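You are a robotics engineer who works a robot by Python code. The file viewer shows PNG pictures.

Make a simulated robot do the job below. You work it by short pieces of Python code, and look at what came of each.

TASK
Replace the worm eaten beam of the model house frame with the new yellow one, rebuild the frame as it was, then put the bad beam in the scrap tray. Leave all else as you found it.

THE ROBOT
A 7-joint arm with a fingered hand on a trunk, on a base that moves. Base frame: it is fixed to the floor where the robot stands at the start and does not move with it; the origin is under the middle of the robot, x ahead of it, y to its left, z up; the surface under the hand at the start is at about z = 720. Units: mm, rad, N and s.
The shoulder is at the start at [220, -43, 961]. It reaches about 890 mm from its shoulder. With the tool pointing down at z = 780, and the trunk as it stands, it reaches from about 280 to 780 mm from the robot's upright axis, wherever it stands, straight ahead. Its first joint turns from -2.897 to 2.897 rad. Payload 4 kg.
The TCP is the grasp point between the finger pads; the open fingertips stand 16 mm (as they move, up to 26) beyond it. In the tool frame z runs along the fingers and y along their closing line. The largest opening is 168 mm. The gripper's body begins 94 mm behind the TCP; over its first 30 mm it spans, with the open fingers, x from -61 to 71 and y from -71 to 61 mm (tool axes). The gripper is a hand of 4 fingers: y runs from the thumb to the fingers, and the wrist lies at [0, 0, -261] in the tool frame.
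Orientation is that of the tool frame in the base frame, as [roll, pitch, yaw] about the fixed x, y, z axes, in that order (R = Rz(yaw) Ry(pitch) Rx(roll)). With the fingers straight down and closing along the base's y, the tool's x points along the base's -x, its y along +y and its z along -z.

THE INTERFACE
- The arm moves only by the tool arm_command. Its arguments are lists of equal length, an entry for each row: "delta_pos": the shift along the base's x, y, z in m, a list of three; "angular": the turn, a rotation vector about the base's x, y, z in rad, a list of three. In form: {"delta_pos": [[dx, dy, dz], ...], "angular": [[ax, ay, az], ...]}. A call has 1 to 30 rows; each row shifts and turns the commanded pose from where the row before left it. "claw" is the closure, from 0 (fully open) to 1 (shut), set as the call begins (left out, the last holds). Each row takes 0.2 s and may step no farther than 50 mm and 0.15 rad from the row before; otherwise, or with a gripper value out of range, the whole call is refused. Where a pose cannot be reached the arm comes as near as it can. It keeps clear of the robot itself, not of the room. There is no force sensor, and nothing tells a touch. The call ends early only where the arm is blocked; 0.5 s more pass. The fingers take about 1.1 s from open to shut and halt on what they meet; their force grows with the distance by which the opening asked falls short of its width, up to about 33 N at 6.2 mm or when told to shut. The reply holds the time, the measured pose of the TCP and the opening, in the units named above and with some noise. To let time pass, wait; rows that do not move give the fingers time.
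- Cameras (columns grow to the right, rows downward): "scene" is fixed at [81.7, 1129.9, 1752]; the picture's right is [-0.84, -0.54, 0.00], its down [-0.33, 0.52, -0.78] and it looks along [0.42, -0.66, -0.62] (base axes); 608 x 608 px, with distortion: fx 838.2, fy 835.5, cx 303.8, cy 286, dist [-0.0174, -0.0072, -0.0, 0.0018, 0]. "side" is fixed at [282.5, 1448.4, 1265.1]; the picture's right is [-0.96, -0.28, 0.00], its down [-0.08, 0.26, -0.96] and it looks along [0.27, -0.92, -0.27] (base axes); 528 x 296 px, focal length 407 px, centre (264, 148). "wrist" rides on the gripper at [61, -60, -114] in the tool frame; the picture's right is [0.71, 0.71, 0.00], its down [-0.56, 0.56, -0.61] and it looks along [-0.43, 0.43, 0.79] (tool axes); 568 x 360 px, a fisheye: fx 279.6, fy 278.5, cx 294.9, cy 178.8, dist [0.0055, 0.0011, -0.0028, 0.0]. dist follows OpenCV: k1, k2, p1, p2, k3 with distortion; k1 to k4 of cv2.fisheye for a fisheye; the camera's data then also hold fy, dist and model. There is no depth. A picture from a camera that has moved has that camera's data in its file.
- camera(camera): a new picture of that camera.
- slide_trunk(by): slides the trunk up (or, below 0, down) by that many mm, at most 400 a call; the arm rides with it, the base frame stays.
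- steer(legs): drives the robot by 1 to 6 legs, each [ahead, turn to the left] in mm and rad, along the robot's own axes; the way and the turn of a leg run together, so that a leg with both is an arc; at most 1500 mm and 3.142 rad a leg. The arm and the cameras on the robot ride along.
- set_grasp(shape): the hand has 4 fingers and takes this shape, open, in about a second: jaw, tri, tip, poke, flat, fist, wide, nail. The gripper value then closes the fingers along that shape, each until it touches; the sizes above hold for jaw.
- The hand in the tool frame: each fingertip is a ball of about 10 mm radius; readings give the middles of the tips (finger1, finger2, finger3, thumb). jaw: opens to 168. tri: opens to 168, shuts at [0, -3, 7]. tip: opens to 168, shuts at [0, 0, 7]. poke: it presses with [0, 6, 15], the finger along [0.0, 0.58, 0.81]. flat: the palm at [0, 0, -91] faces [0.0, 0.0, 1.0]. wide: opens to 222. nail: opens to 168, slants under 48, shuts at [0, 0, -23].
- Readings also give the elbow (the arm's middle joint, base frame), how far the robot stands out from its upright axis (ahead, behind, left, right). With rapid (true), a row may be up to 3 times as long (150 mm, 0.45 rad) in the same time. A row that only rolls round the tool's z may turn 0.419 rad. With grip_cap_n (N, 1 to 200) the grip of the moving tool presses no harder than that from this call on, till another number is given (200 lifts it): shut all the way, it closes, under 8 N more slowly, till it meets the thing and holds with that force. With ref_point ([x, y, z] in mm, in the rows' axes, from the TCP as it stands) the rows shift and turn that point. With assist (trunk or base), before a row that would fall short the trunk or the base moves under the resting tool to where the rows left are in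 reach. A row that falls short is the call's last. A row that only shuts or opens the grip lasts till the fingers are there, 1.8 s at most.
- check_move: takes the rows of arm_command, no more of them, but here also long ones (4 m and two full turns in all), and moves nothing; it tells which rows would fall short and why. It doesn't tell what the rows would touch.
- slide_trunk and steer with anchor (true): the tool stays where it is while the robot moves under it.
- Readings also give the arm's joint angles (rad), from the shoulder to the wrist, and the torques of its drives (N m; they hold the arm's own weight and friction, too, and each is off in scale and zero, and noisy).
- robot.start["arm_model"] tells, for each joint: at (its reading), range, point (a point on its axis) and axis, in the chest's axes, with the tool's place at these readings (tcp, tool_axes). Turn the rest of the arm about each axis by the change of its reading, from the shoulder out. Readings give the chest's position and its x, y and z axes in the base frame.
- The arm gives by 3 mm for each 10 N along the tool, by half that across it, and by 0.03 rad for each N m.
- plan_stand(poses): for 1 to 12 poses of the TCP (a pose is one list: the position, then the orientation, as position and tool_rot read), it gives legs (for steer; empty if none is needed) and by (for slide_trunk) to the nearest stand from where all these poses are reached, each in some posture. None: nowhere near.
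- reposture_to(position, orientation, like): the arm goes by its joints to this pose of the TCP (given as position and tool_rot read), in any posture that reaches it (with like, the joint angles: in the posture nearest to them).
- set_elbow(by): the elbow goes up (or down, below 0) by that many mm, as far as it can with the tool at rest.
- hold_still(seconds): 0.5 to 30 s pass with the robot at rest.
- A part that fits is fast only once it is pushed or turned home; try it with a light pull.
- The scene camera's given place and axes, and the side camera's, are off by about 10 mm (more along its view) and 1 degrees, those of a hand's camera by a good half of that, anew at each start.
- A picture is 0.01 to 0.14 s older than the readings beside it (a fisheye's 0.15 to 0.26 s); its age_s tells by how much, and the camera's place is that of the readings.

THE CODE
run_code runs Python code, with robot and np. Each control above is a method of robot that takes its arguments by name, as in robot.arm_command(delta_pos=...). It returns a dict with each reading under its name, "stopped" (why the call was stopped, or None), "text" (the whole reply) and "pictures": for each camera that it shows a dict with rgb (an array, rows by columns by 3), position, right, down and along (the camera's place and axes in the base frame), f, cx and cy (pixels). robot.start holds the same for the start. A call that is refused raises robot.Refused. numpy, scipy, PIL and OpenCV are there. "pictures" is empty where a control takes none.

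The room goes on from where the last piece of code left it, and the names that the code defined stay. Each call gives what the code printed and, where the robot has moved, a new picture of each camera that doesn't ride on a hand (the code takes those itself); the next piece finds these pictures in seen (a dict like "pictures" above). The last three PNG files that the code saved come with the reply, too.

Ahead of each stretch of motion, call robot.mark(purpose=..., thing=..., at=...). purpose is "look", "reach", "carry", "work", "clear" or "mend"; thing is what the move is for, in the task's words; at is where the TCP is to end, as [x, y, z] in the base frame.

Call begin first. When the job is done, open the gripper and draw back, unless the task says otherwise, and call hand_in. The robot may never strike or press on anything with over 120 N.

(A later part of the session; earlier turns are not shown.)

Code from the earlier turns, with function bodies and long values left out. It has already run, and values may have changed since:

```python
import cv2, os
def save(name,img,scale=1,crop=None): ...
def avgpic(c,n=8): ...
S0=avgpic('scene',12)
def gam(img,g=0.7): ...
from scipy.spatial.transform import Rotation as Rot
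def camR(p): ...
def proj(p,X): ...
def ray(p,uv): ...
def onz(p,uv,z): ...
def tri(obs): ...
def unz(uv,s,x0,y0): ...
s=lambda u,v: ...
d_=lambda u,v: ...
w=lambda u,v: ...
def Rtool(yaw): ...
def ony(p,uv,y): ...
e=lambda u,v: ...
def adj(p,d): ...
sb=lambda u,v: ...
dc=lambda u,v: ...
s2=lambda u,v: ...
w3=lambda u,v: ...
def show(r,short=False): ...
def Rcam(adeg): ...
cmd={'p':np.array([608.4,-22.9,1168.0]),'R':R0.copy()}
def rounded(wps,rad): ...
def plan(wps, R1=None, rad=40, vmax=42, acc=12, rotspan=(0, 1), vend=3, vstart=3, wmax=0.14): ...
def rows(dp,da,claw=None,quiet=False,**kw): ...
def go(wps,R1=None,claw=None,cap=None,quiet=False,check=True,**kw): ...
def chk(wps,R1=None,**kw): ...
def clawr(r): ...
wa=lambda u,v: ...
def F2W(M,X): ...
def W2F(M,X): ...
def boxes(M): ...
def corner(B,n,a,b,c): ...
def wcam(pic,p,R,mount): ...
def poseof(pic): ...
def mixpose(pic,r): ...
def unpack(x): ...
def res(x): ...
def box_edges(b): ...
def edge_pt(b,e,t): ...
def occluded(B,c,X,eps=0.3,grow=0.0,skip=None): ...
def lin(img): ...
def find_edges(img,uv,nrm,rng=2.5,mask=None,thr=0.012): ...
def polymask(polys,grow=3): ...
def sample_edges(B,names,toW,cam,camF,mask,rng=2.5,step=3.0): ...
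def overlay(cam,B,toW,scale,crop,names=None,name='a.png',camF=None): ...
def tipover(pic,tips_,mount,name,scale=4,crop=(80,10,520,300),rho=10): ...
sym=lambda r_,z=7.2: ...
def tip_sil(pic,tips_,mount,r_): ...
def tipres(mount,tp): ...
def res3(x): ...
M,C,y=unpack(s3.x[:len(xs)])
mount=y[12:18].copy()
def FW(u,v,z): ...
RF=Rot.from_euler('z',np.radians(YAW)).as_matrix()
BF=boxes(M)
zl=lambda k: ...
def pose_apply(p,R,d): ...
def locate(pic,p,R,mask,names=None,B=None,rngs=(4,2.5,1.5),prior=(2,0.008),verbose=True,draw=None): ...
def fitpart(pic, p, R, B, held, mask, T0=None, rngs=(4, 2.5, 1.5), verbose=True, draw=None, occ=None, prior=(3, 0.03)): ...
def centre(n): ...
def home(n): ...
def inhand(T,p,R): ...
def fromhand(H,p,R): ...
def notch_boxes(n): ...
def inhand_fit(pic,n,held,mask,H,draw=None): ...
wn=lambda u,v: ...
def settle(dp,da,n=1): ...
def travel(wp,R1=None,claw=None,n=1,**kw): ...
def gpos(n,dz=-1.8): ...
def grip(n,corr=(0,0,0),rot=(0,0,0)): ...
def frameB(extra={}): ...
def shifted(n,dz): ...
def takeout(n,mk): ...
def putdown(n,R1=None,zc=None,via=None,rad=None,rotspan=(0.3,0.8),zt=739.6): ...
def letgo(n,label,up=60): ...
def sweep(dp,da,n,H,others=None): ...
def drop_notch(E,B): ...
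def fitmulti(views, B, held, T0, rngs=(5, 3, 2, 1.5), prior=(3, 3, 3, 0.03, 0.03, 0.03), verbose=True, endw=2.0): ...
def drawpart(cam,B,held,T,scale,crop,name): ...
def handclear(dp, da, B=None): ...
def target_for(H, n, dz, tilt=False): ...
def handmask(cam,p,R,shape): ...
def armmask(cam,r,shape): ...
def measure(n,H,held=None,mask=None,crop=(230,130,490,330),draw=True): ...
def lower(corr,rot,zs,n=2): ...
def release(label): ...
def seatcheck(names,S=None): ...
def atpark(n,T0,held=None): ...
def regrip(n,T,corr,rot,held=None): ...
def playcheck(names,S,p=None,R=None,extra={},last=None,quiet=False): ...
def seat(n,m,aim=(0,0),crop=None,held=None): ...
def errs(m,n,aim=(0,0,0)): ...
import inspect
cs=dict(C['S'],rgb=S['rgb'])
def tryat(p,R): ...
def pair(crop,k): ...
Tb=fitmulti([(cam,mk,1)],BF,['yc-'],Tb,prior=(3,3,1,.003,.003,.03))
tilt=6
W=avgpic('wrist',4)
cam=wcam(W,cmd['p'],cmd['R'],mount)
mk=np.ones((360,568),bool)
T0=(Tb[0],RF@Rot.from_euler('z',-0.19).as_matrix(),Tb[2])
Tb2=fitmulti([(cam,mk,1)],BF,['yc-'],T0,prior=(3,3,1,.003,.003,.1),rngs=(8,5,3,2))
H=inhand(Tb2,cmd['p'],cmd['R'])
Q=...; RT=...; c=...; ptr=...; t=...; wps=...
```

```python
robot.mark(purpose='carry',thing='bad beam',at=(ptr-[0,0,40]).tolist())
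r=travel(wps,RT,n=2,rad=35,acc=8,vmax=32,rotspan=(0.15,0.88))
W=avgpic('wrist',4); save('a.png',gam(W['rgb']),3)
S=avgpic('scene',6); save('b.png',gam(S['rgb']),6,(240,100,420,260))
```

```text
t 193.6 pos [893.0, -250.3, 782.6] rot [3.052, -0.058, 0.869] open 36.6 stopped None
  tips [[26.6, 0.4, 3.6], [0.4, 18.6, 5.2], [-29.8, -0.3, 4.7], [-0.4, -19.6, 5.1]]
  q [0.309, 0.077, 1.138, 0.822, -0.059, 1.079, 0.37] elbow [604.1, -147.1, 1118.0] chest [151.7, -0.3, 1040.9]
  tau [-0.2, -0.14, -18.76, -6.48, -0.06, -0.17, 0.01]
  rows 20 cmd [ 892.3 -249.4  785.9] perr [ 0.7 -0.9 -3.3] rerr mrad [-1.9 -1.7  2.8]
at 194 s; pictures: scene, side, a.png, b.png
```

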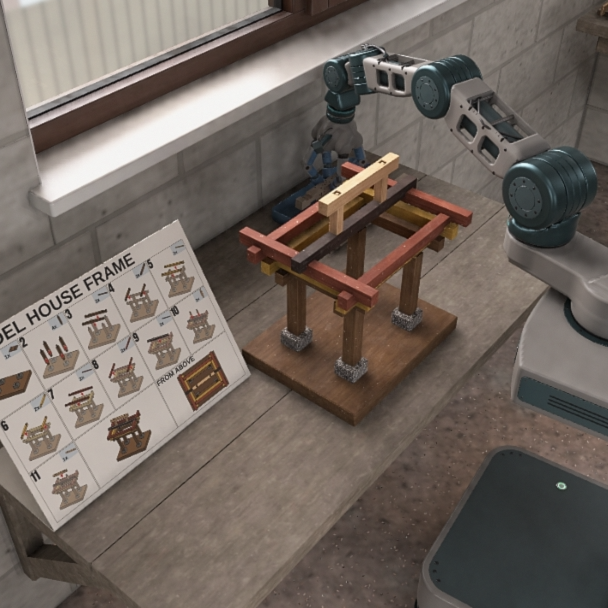

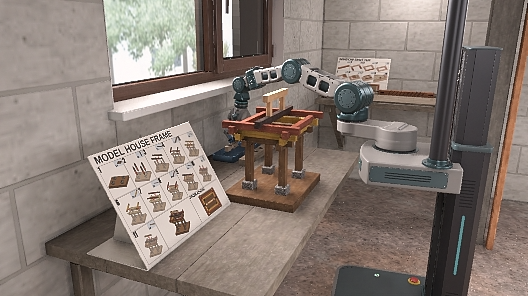

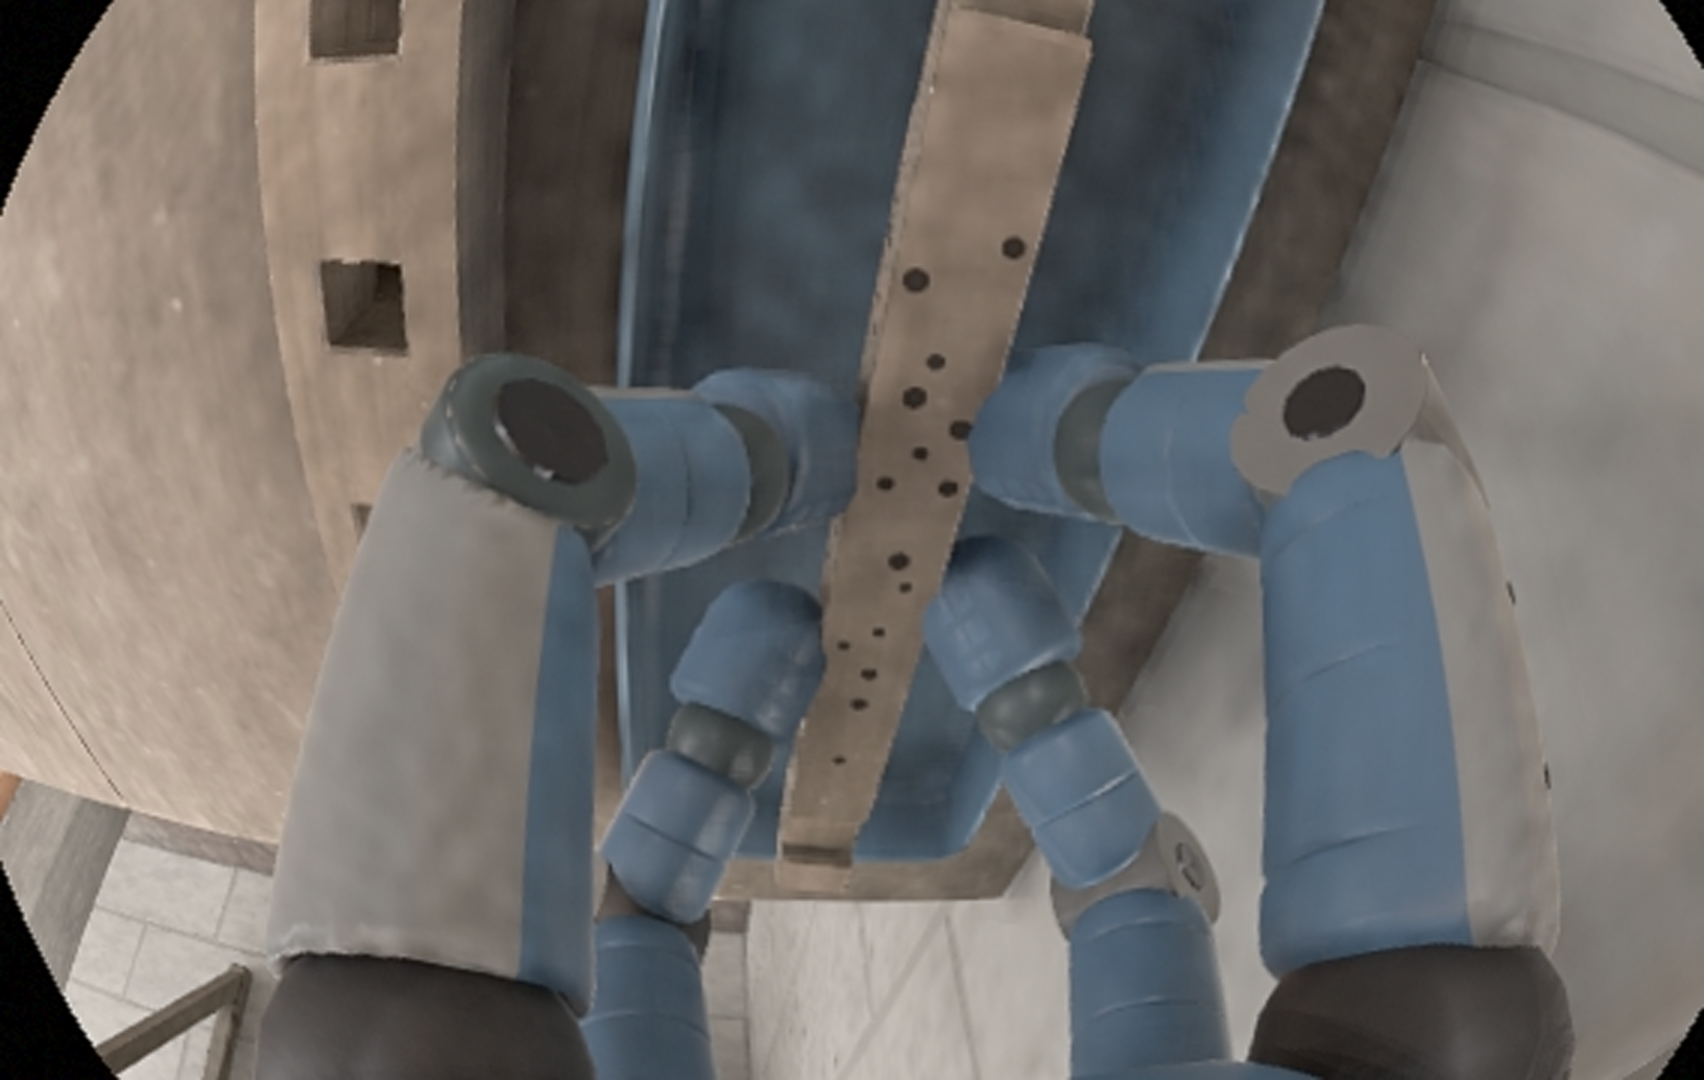

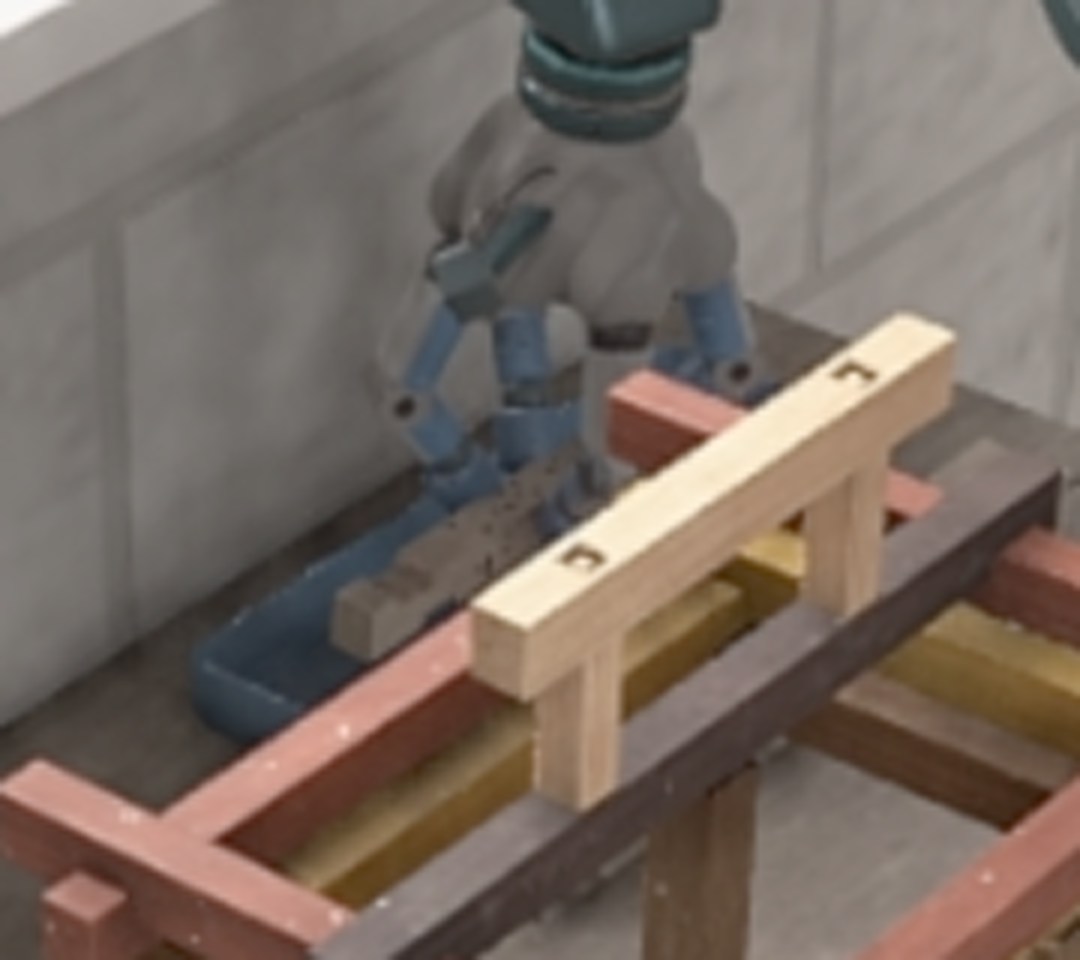

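```python
pa=np.array(r['position']); Ra=Rot.from_euler('xyz',r['tool_rot']).as_matrix()
cam=wcam(W,cmd['p']+[0.7,-0.9,-1.5],cmd['R'],mount)
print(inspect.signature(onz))
pts=np.array([(655,5),(625,300),(620,620),(627,760),(1322,5),(1230,280),(1110,550),(985,820),(900,862),(740,858)])/3-1/3
for z in (740,745,750): print(z,np.array([W2F(M,onz(cam,u,v,z))[0][:2] for u,v in pts]).round().tolist())
cs=dict(C['S'],rgb=S['rgb'])
pts2=np.array([(195,655),(205,678),(290,700),(300,572),(400,510)])/6-0.42+[240,100]
for z in (740,745,750): print(z,np.array([W2F(M,onz(cs,u,v,z))[0][:2] for u,v in pts2]).round().tolist())
t,Q,c=fromhand(H,cmd['p'],cmd['R'])
mk=np.ones((360,568),bool); mk[:110,270:385]=False; mk[168:182,262:335]=False; mk[250:310,248:305]=False
Tb3=fitmulti([(wcam(W,cmd['p'],cmd['R'],mount),mk,1)],BF,['yc-'],(t,Q,c),prior=(2,2,1,.01,.01,.03))
t,Q,c=Tb3; print(W2F(M,np.array([t+Q@[115,0,-11],t+Q@[-115,0,-11]])).round(1))
print('holder base', [W2F(M,onz(cam,u/3,v/3,719))[0][:2].round() for u,v in [(508,100),(503,300),(1420,60),(1195,560),(1005,897)]])
```

```text
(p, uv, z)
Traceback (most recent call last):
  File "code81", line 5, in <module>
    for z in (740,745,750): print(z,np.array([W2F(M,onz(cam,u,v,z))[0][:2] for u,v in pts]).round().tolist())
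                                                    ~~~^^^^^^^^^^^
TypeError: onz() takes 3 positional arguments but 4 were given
at 194 s; pictures: none, as the robot has not moved
```

```python
oz=lambda c_,u,v,z:W2F(M,onz(c_,(u,v),z))[0][:2]
for z in (740,745,750): print(z,np.array([oz(cam,u,v,z) for u,v in pts]).round().tolist())
cs=dict(C['S'],rgb=S['rgb'])
pts2=np.array([(195,655),(205,678),(290,700),(300,572),(400,510)])/6-0.42+[240,100]
for z in (740,745,750): print(z,np.array([oz(cs,u,v,z) for u,v in pts2]).round().tolist())
t,Q,c=fromhand(H,cmd['p'],cmd['R'])
mk=np.ones((360,568),bool); mk[:110,270:385]=False; mk[168:182,262:335]=False; mk[250:310,248:305]=False
Tb3=fitmulti([(wcam(W,cmd['p'],cmd['R'],mount),mk,1)],BF,['yc-'],(t,Q,c),prior=(2,2,1,.01,.01,.03))
t,Q,c=Tb3; print(W2F(M,np.array([t+Q@[115,0,-11],t+Q@[-115,0,-11]])).round(1))
print('bench', [oz(cam,u/3,v/3,719).round() for u,v in [(508,100),(503,300),(1420,60),(1195,560),(1005,897)]])
```

```text
740 [[271.0, -278.0], [271.0, -332.0], [271.0, -414.0], [271.0, -471.0], [386.0, -249.0], [387.0, -309.0], [385.0, -380.0], [386.0, -497.0], [363.0, -525.0], [307.0, -525.0]]
745 [[272.0, -277.0], [271.0, -330.0], [271.0, -409.0], [271.0, -464.0], [383.0, -249.0], [384.0, -307.0], [382.0, -376.0], [383.0, -490.0], [361.0, -517.0], [307.0, -516.0]]
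750 [[273.0, -277.0], [272.0, -328.0], [272.0, -404.0], [272.0, -457.0], [380.0, -250.0], [380.0, -306.0], [378.0, -372.0], [380.0, -482.0], [358.0, -508.0], [306.0, -507.0]]
740 [[383.0, -223.0], [370.0, -214.0], [337.0, -223.0], [390.0, -292.0], [389.0, -350.0]]
745 [[378.0, -218.0], [365.0, -209.0], [333.0, -217.0], [385.0, -285.0], [384.0, -343.0]]
750 [[373.0, -212.0], [360.0, -203.0], [328.0, -211.0], [380.0, -279.0], [379.0, -337.0]]
  part yc- centre [ 320.6 -356.1  773.3] turn mrad [   69.8   -67.3 -1561.3] sd [0.1 1.4 0.4 4.9 4.5 1.4] n [222] cost 0.09
[[ 322.6 -471.1  762.2]
 [ 320.6 -241.1  762.5]]
bench [array([ 241., -299.]), array([ 241., -343.]), array([ 431., -247.]), array([ 427., -397.]), array([ 430., -598.])]
at 194 s; pictures: none, as the robot has not moved
```

```python
r=lower((5,0),(0,0,0),[-7,-12,-10,-6,-3,-1.5],n=2)
W=avgpic('wrist',4); save('a.png',gam(W['rgb']),3)
t,Q,c=fromhand(inhand(Tb3,ptr,RT),cmd['p'],cmd['R'])
Tb4=fitmulti([(wcam(W,cmd['p'],cmd['R'],mount),mk,1)],BF,['yc-'],(t,Q,c),prior=(2,2,1,.01,.01,.03)); print(inhand(Tb4,cmd['p'],cmd['R'])[0],inhand(Tb3,ptr,RT)[0])
S=avgpic('scene',6); save('b.png',gam(S['rgb']),6,(240,100,420,260))
```

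```text
t 195.7 pos [896.6, -250.3, 746.5] rot [3.053, -0.06, 0.868] open 37.0 stopped None
  tips [[26.6, 0.4, 3.6], [0.4, 18.6, 5.2], [-29.7, 0.9, 2.6], [-0.4, -19.6, 5.1]]
  q [0.314, 0.066, 1.258, 0.728, -0.054, 1.052, 0.374] elbow [610.9, -150.1, 1089.5] chest [151.6, -0.2, 1040.9]
  tau [0.09, 0.12, -17.35, -5.59, 0.0, -0.01, 0.02]
  rows 8 cmd [ 897.2 -250.   746.4] perr [-0.6 -0.3  0.1] rerr mrad [ 0.3 -2.3  1.8]
  part yc- centre [ 325.7 -351.3  733.8] turn mrad [   57.2   -56.5 -1558.9] sd [0.1 1.5 0.4 5.3 4.  1.4] n [271] cost 0.04
[-0.6 -0.5 12.6] [-4.6  2.2 12.6]
at 196 s; pictures: scene, side, a.png, b.png
```

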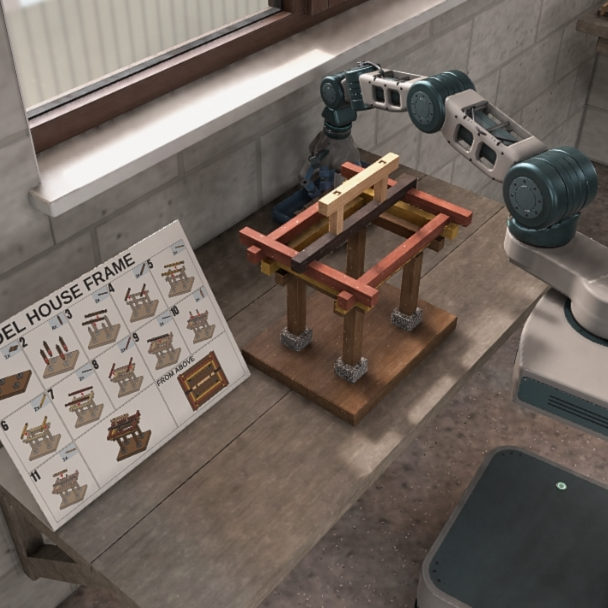

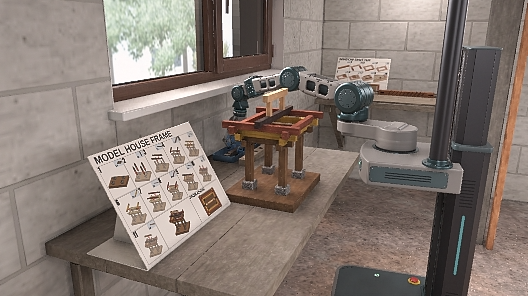

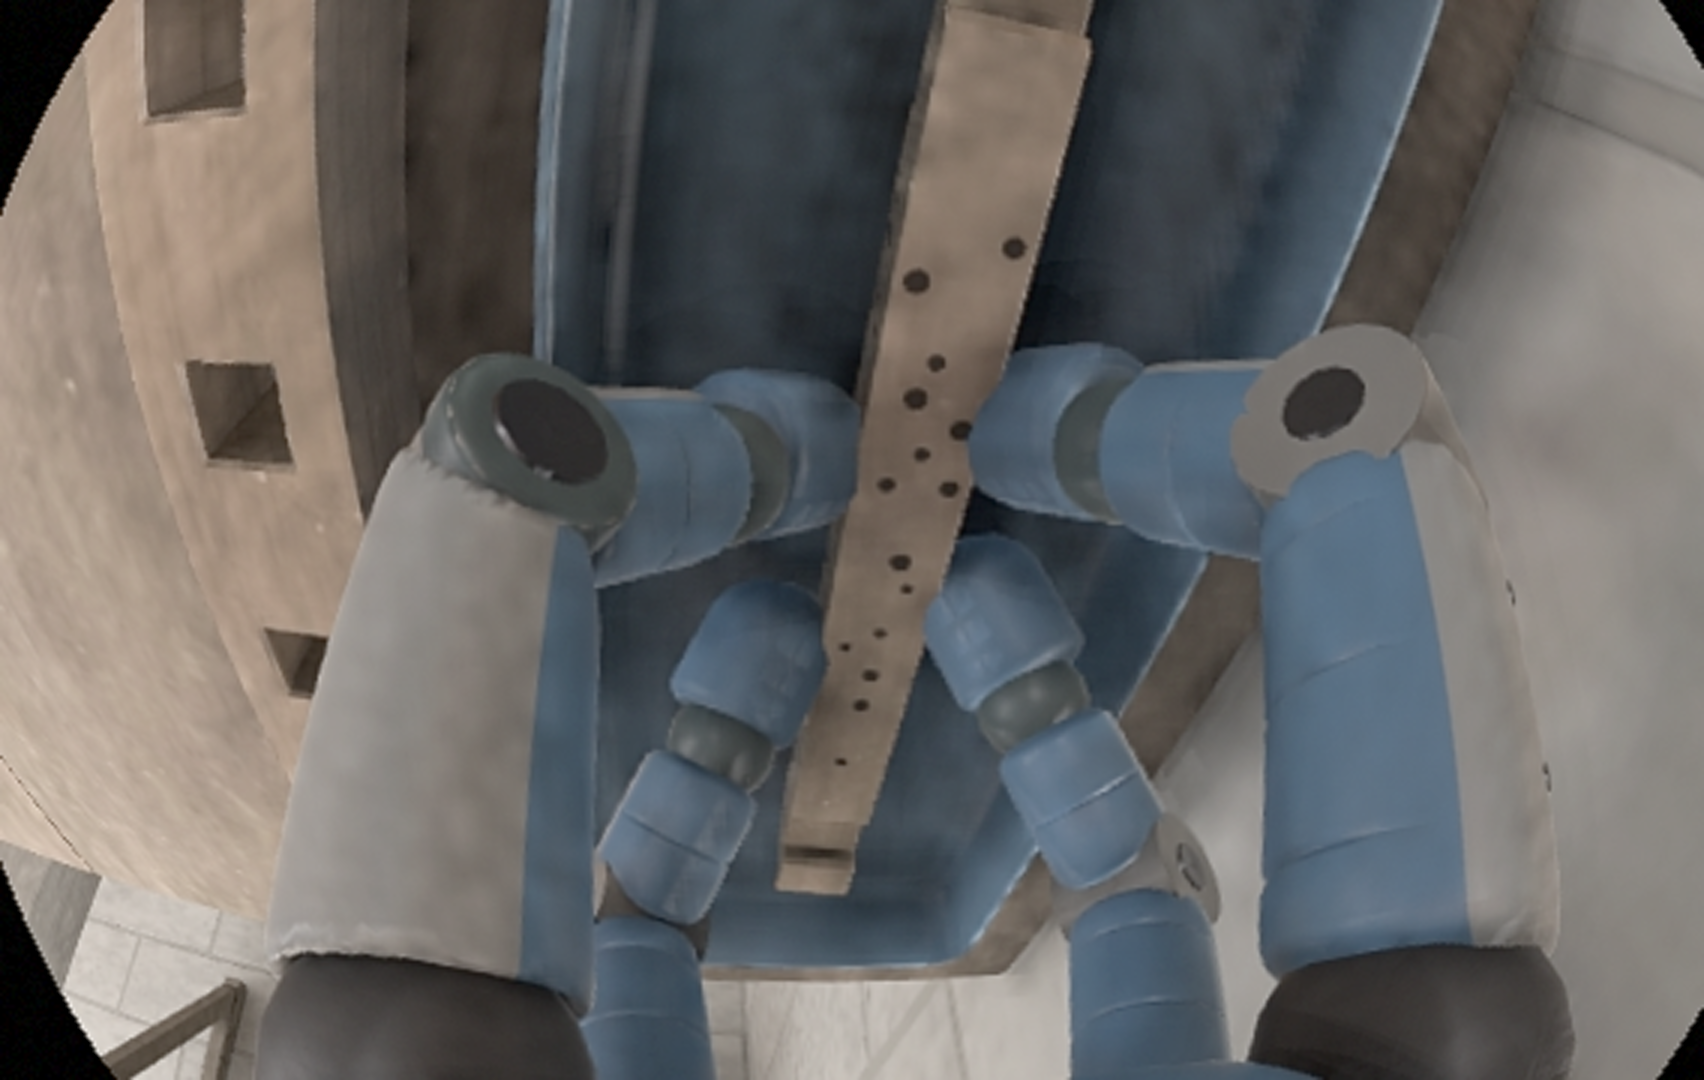

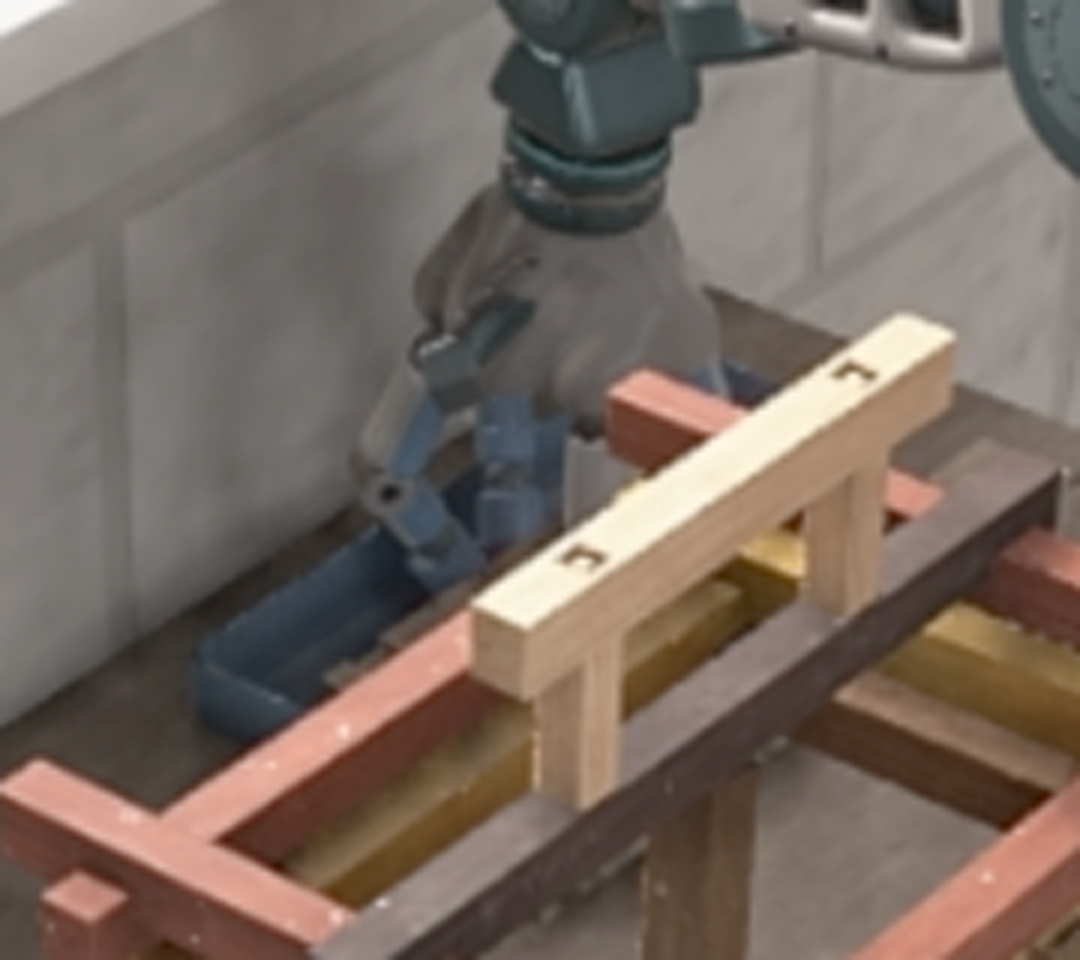

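```python
pe=FW(215,-365,900)
wps=[cmd['p']+[0,0,75],pe]
dp,da=plan(wps,None,rad=35,acc=9,vmax=36); handclear(dp,da); chk(wps,None,rad=35,acc=9,vmax=36)
robot.mark(purpose='clear',thing='bad beam',at=pe.tolist())
rows([[0,0,0]],[[0,0,0]],claw=clawr(40))
r=travel(wps,None,n=1,rad=35,acc=9,vmax=36)
W=avgpic('wrist',4); save('a.png',gam(W['rgb']),3)
S=avgpic('scene',10); D=avgpic('side',10)
save('b.png',np.hstack([cv2.resize(q['rgb'],None,fx=1.6,fy=1.6,interpolation=cv2.INTER_CUBIC) for q in (S0,S)]))
save('c.png',pair((225,135,485,335),3.6))
```

```text
clearance cam/body/neck/wrist [113.7 174.5 209.  212.3] knuckles 162.0 tips 196.0
10 every row is in reach
fingertips at the last pose, as now bent (base frame): [[805.0, -231.0, 897.0], [801.0, -264.0, 895.0], [768.0, -275.0, 893.0], [772.0, -239.0, 891.0]]
t 197.1 pos [896.4, -250.4, 746.0] rot [3.054, -0.057, 0.869] open 60.9 stopped None
  tips [[39.3, 0.5, 5.7], [-0.4, 40.3, 6.4], [-39.7, 0.2, 6.7], [0.2, -39.0, 5.9]]
  q [0.314, 0.066, 1.26, 0.723, -0.056, 1.056, 0.374] elbow [610.9, -150.1, 1089.5] chest [151.6, -0.2, 1041.0]
  tau [0.17, -0.11, -17.14, -6.04, -0.12, 0.01, 0.04]
  rows 1 cmd [ 897.2 -250.   746.4] perr [-0.8 -0.4 -0.4] rerr mrad [-1.4  0.4  2.9]
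t 199.7 pos [787.5, -251.6, 897.0] rot [3.053, -0.059, 0.868] open 60.3 stopped None
  tips [[39.3, 0.5, 5.7], [-0.4, 40.3, 6.4], [-39.7, 0.2, 6.7], [-0.2, -38.7, 6.8]]
  q [0.302, 0.185, 0.531, 1.491, -0.073, 1.019, 0.281] elbow [515.1, -126.2, 1249.9] chest [151.6, -0.2, 1040.9]
  tau [0.09, -0.35, -13.56, -6.79, -0.02, -0.04, 0.04]
  rows 11 cmd [ 786.3 -251.1  900. ] perr [ 1.2 -0.5 -3. ] rerr mrad [-0.5 -1.6  1.8]
at 200 s; pictures: scene, side, a.png, b.png, c.png
```

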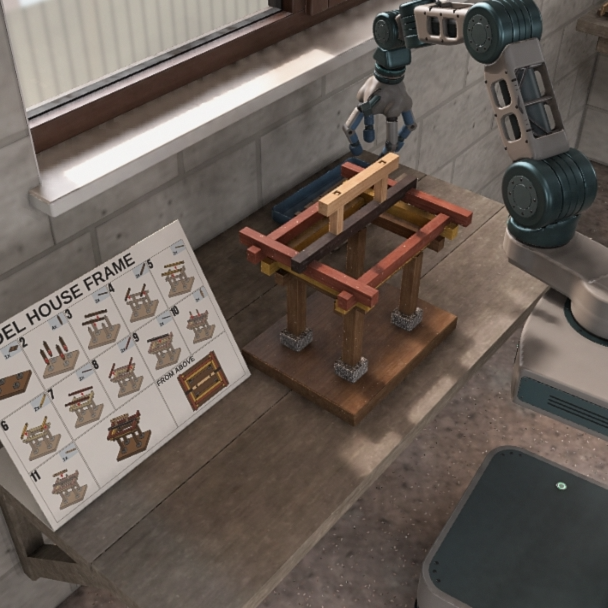

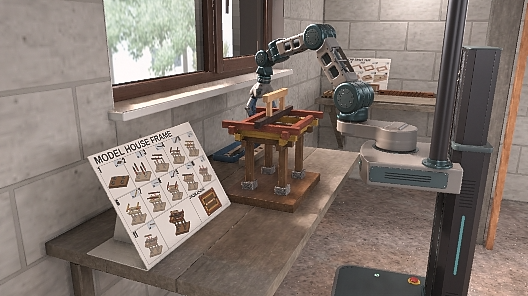

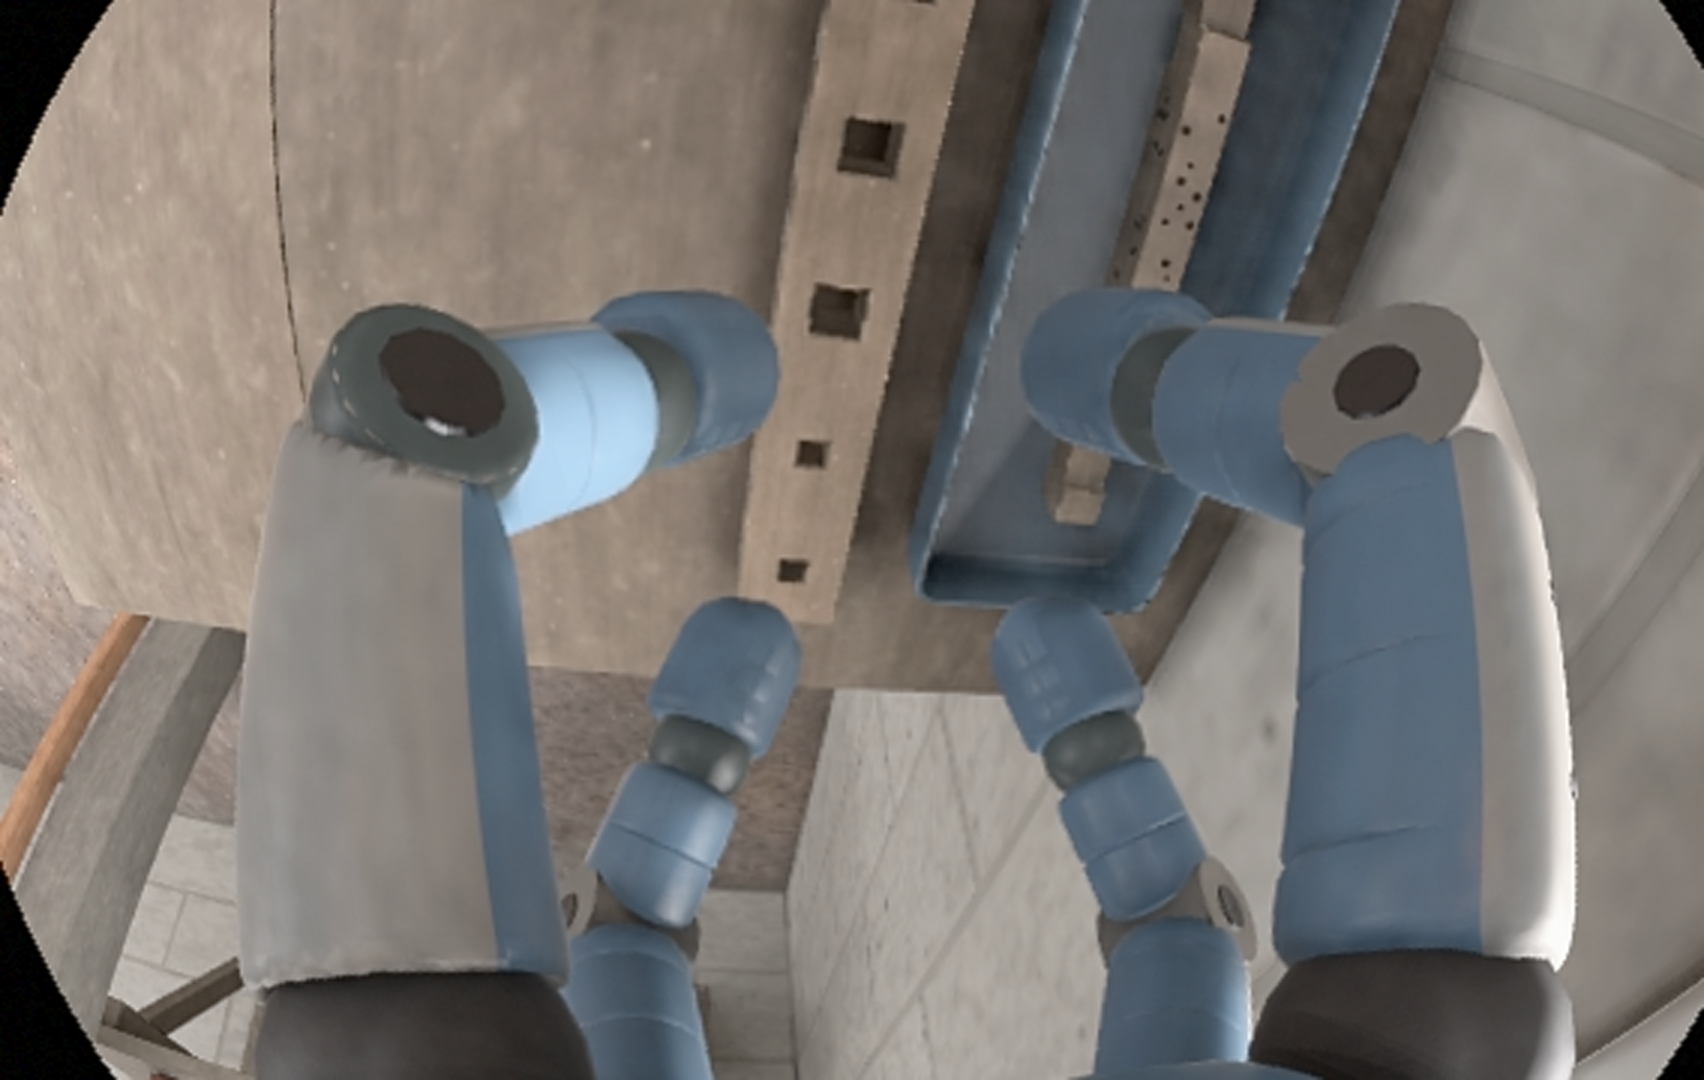

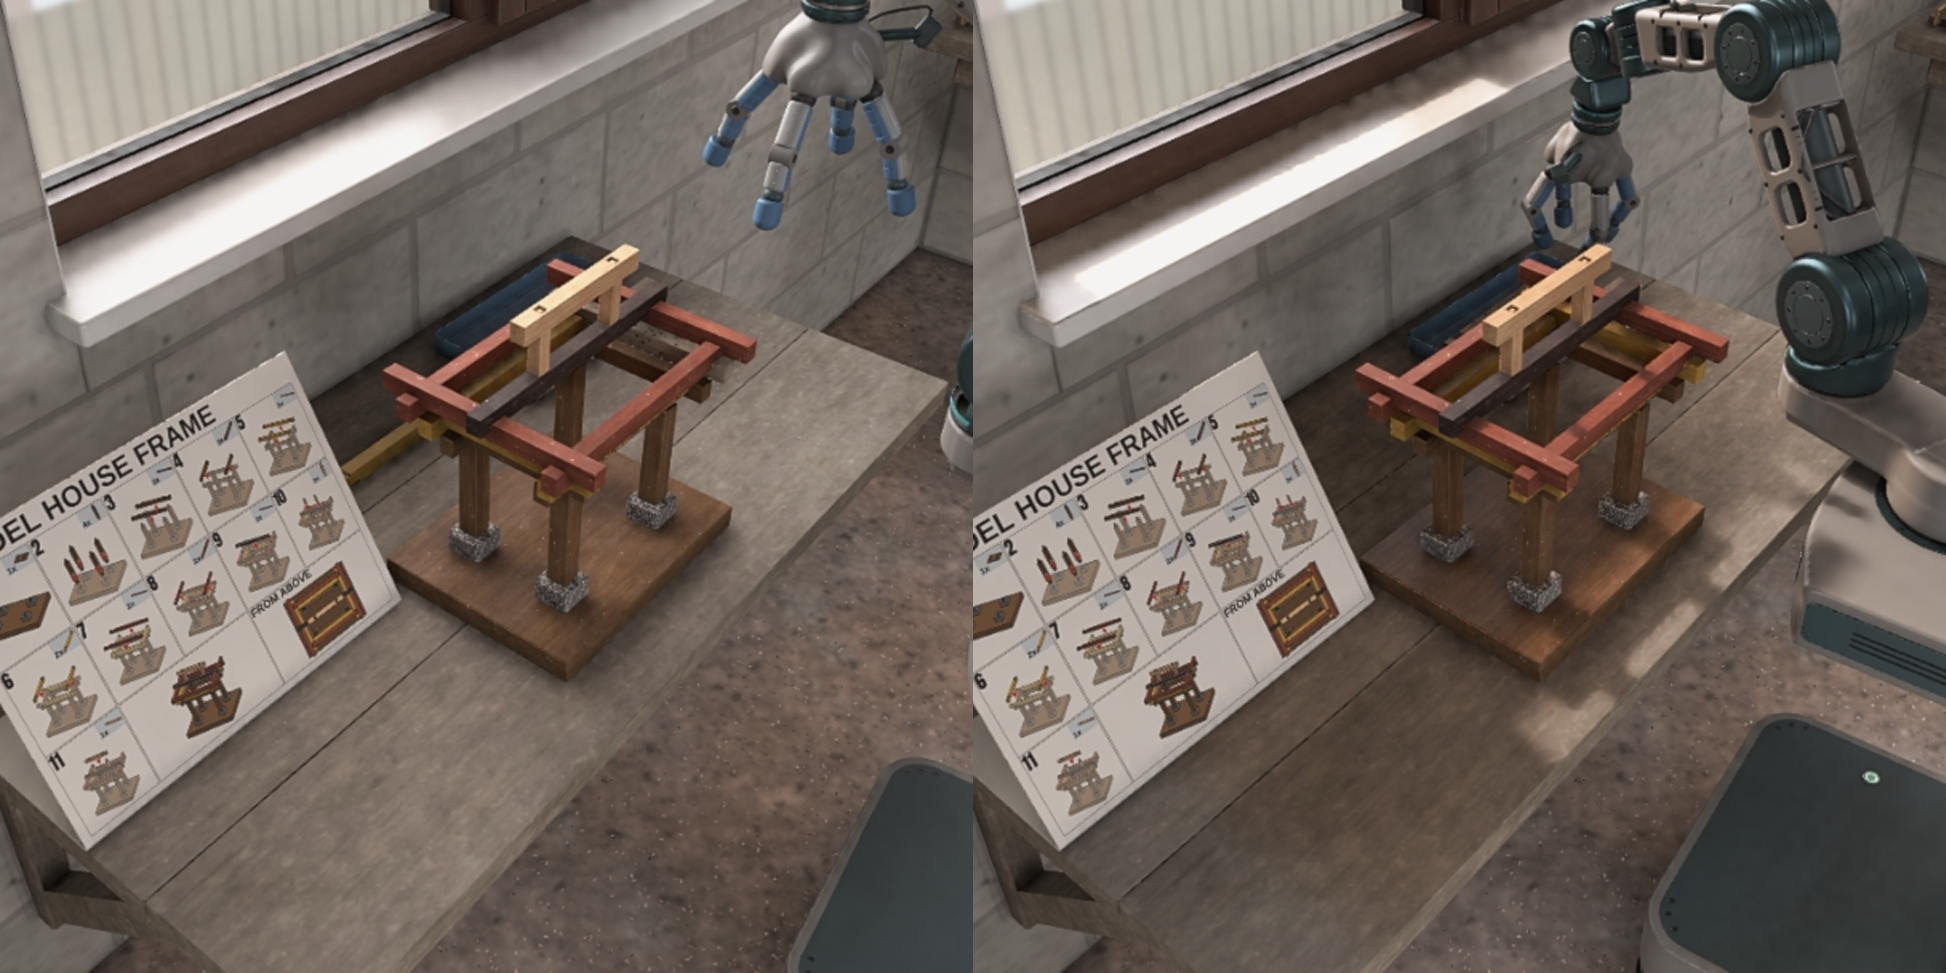

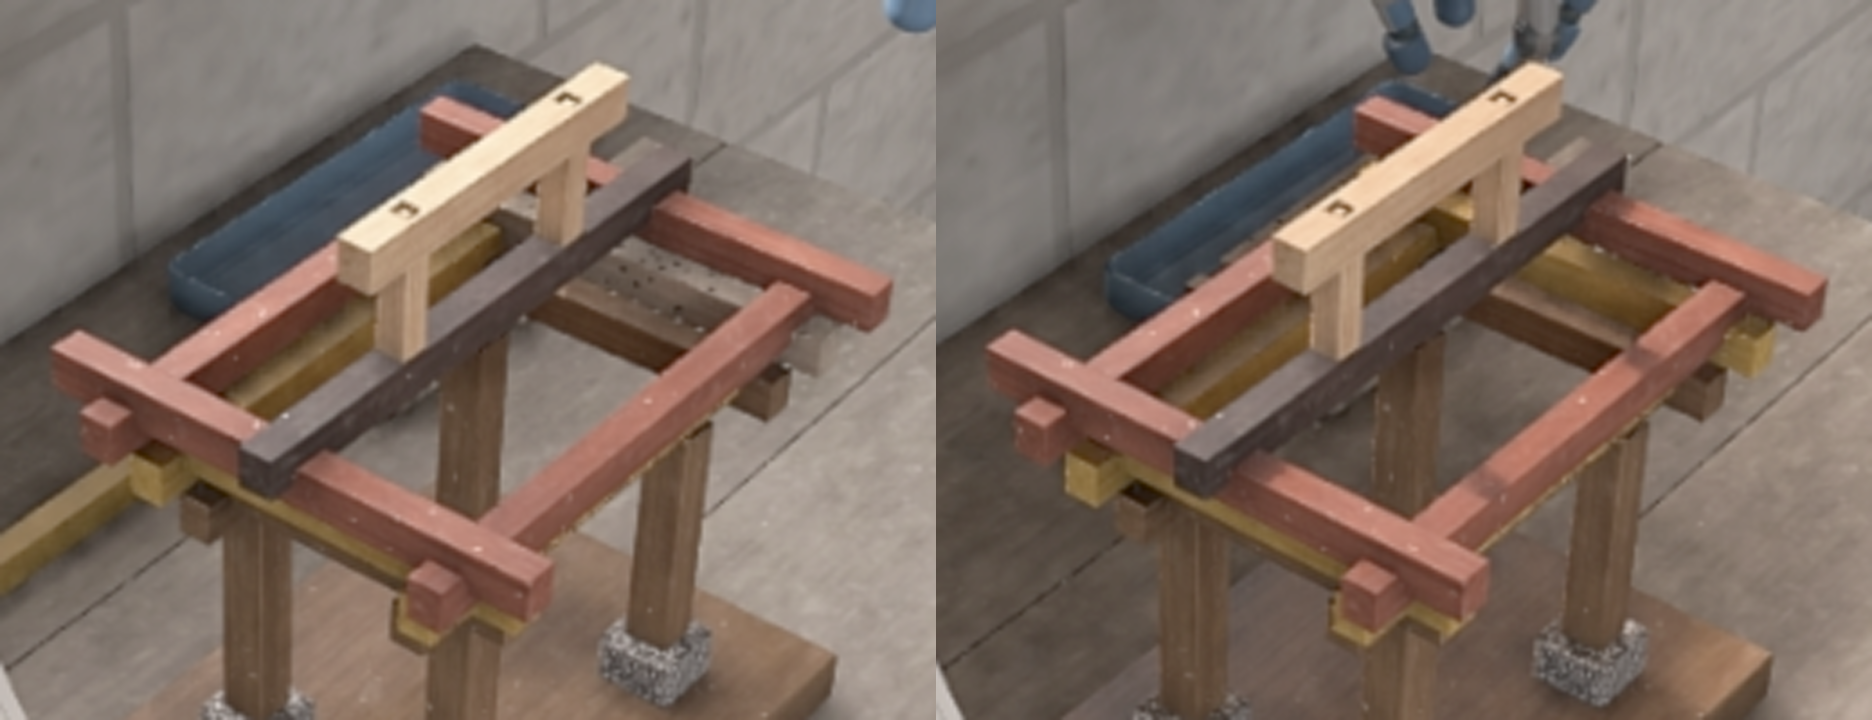

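Request:
hand_in()

```text
Handed in.
```

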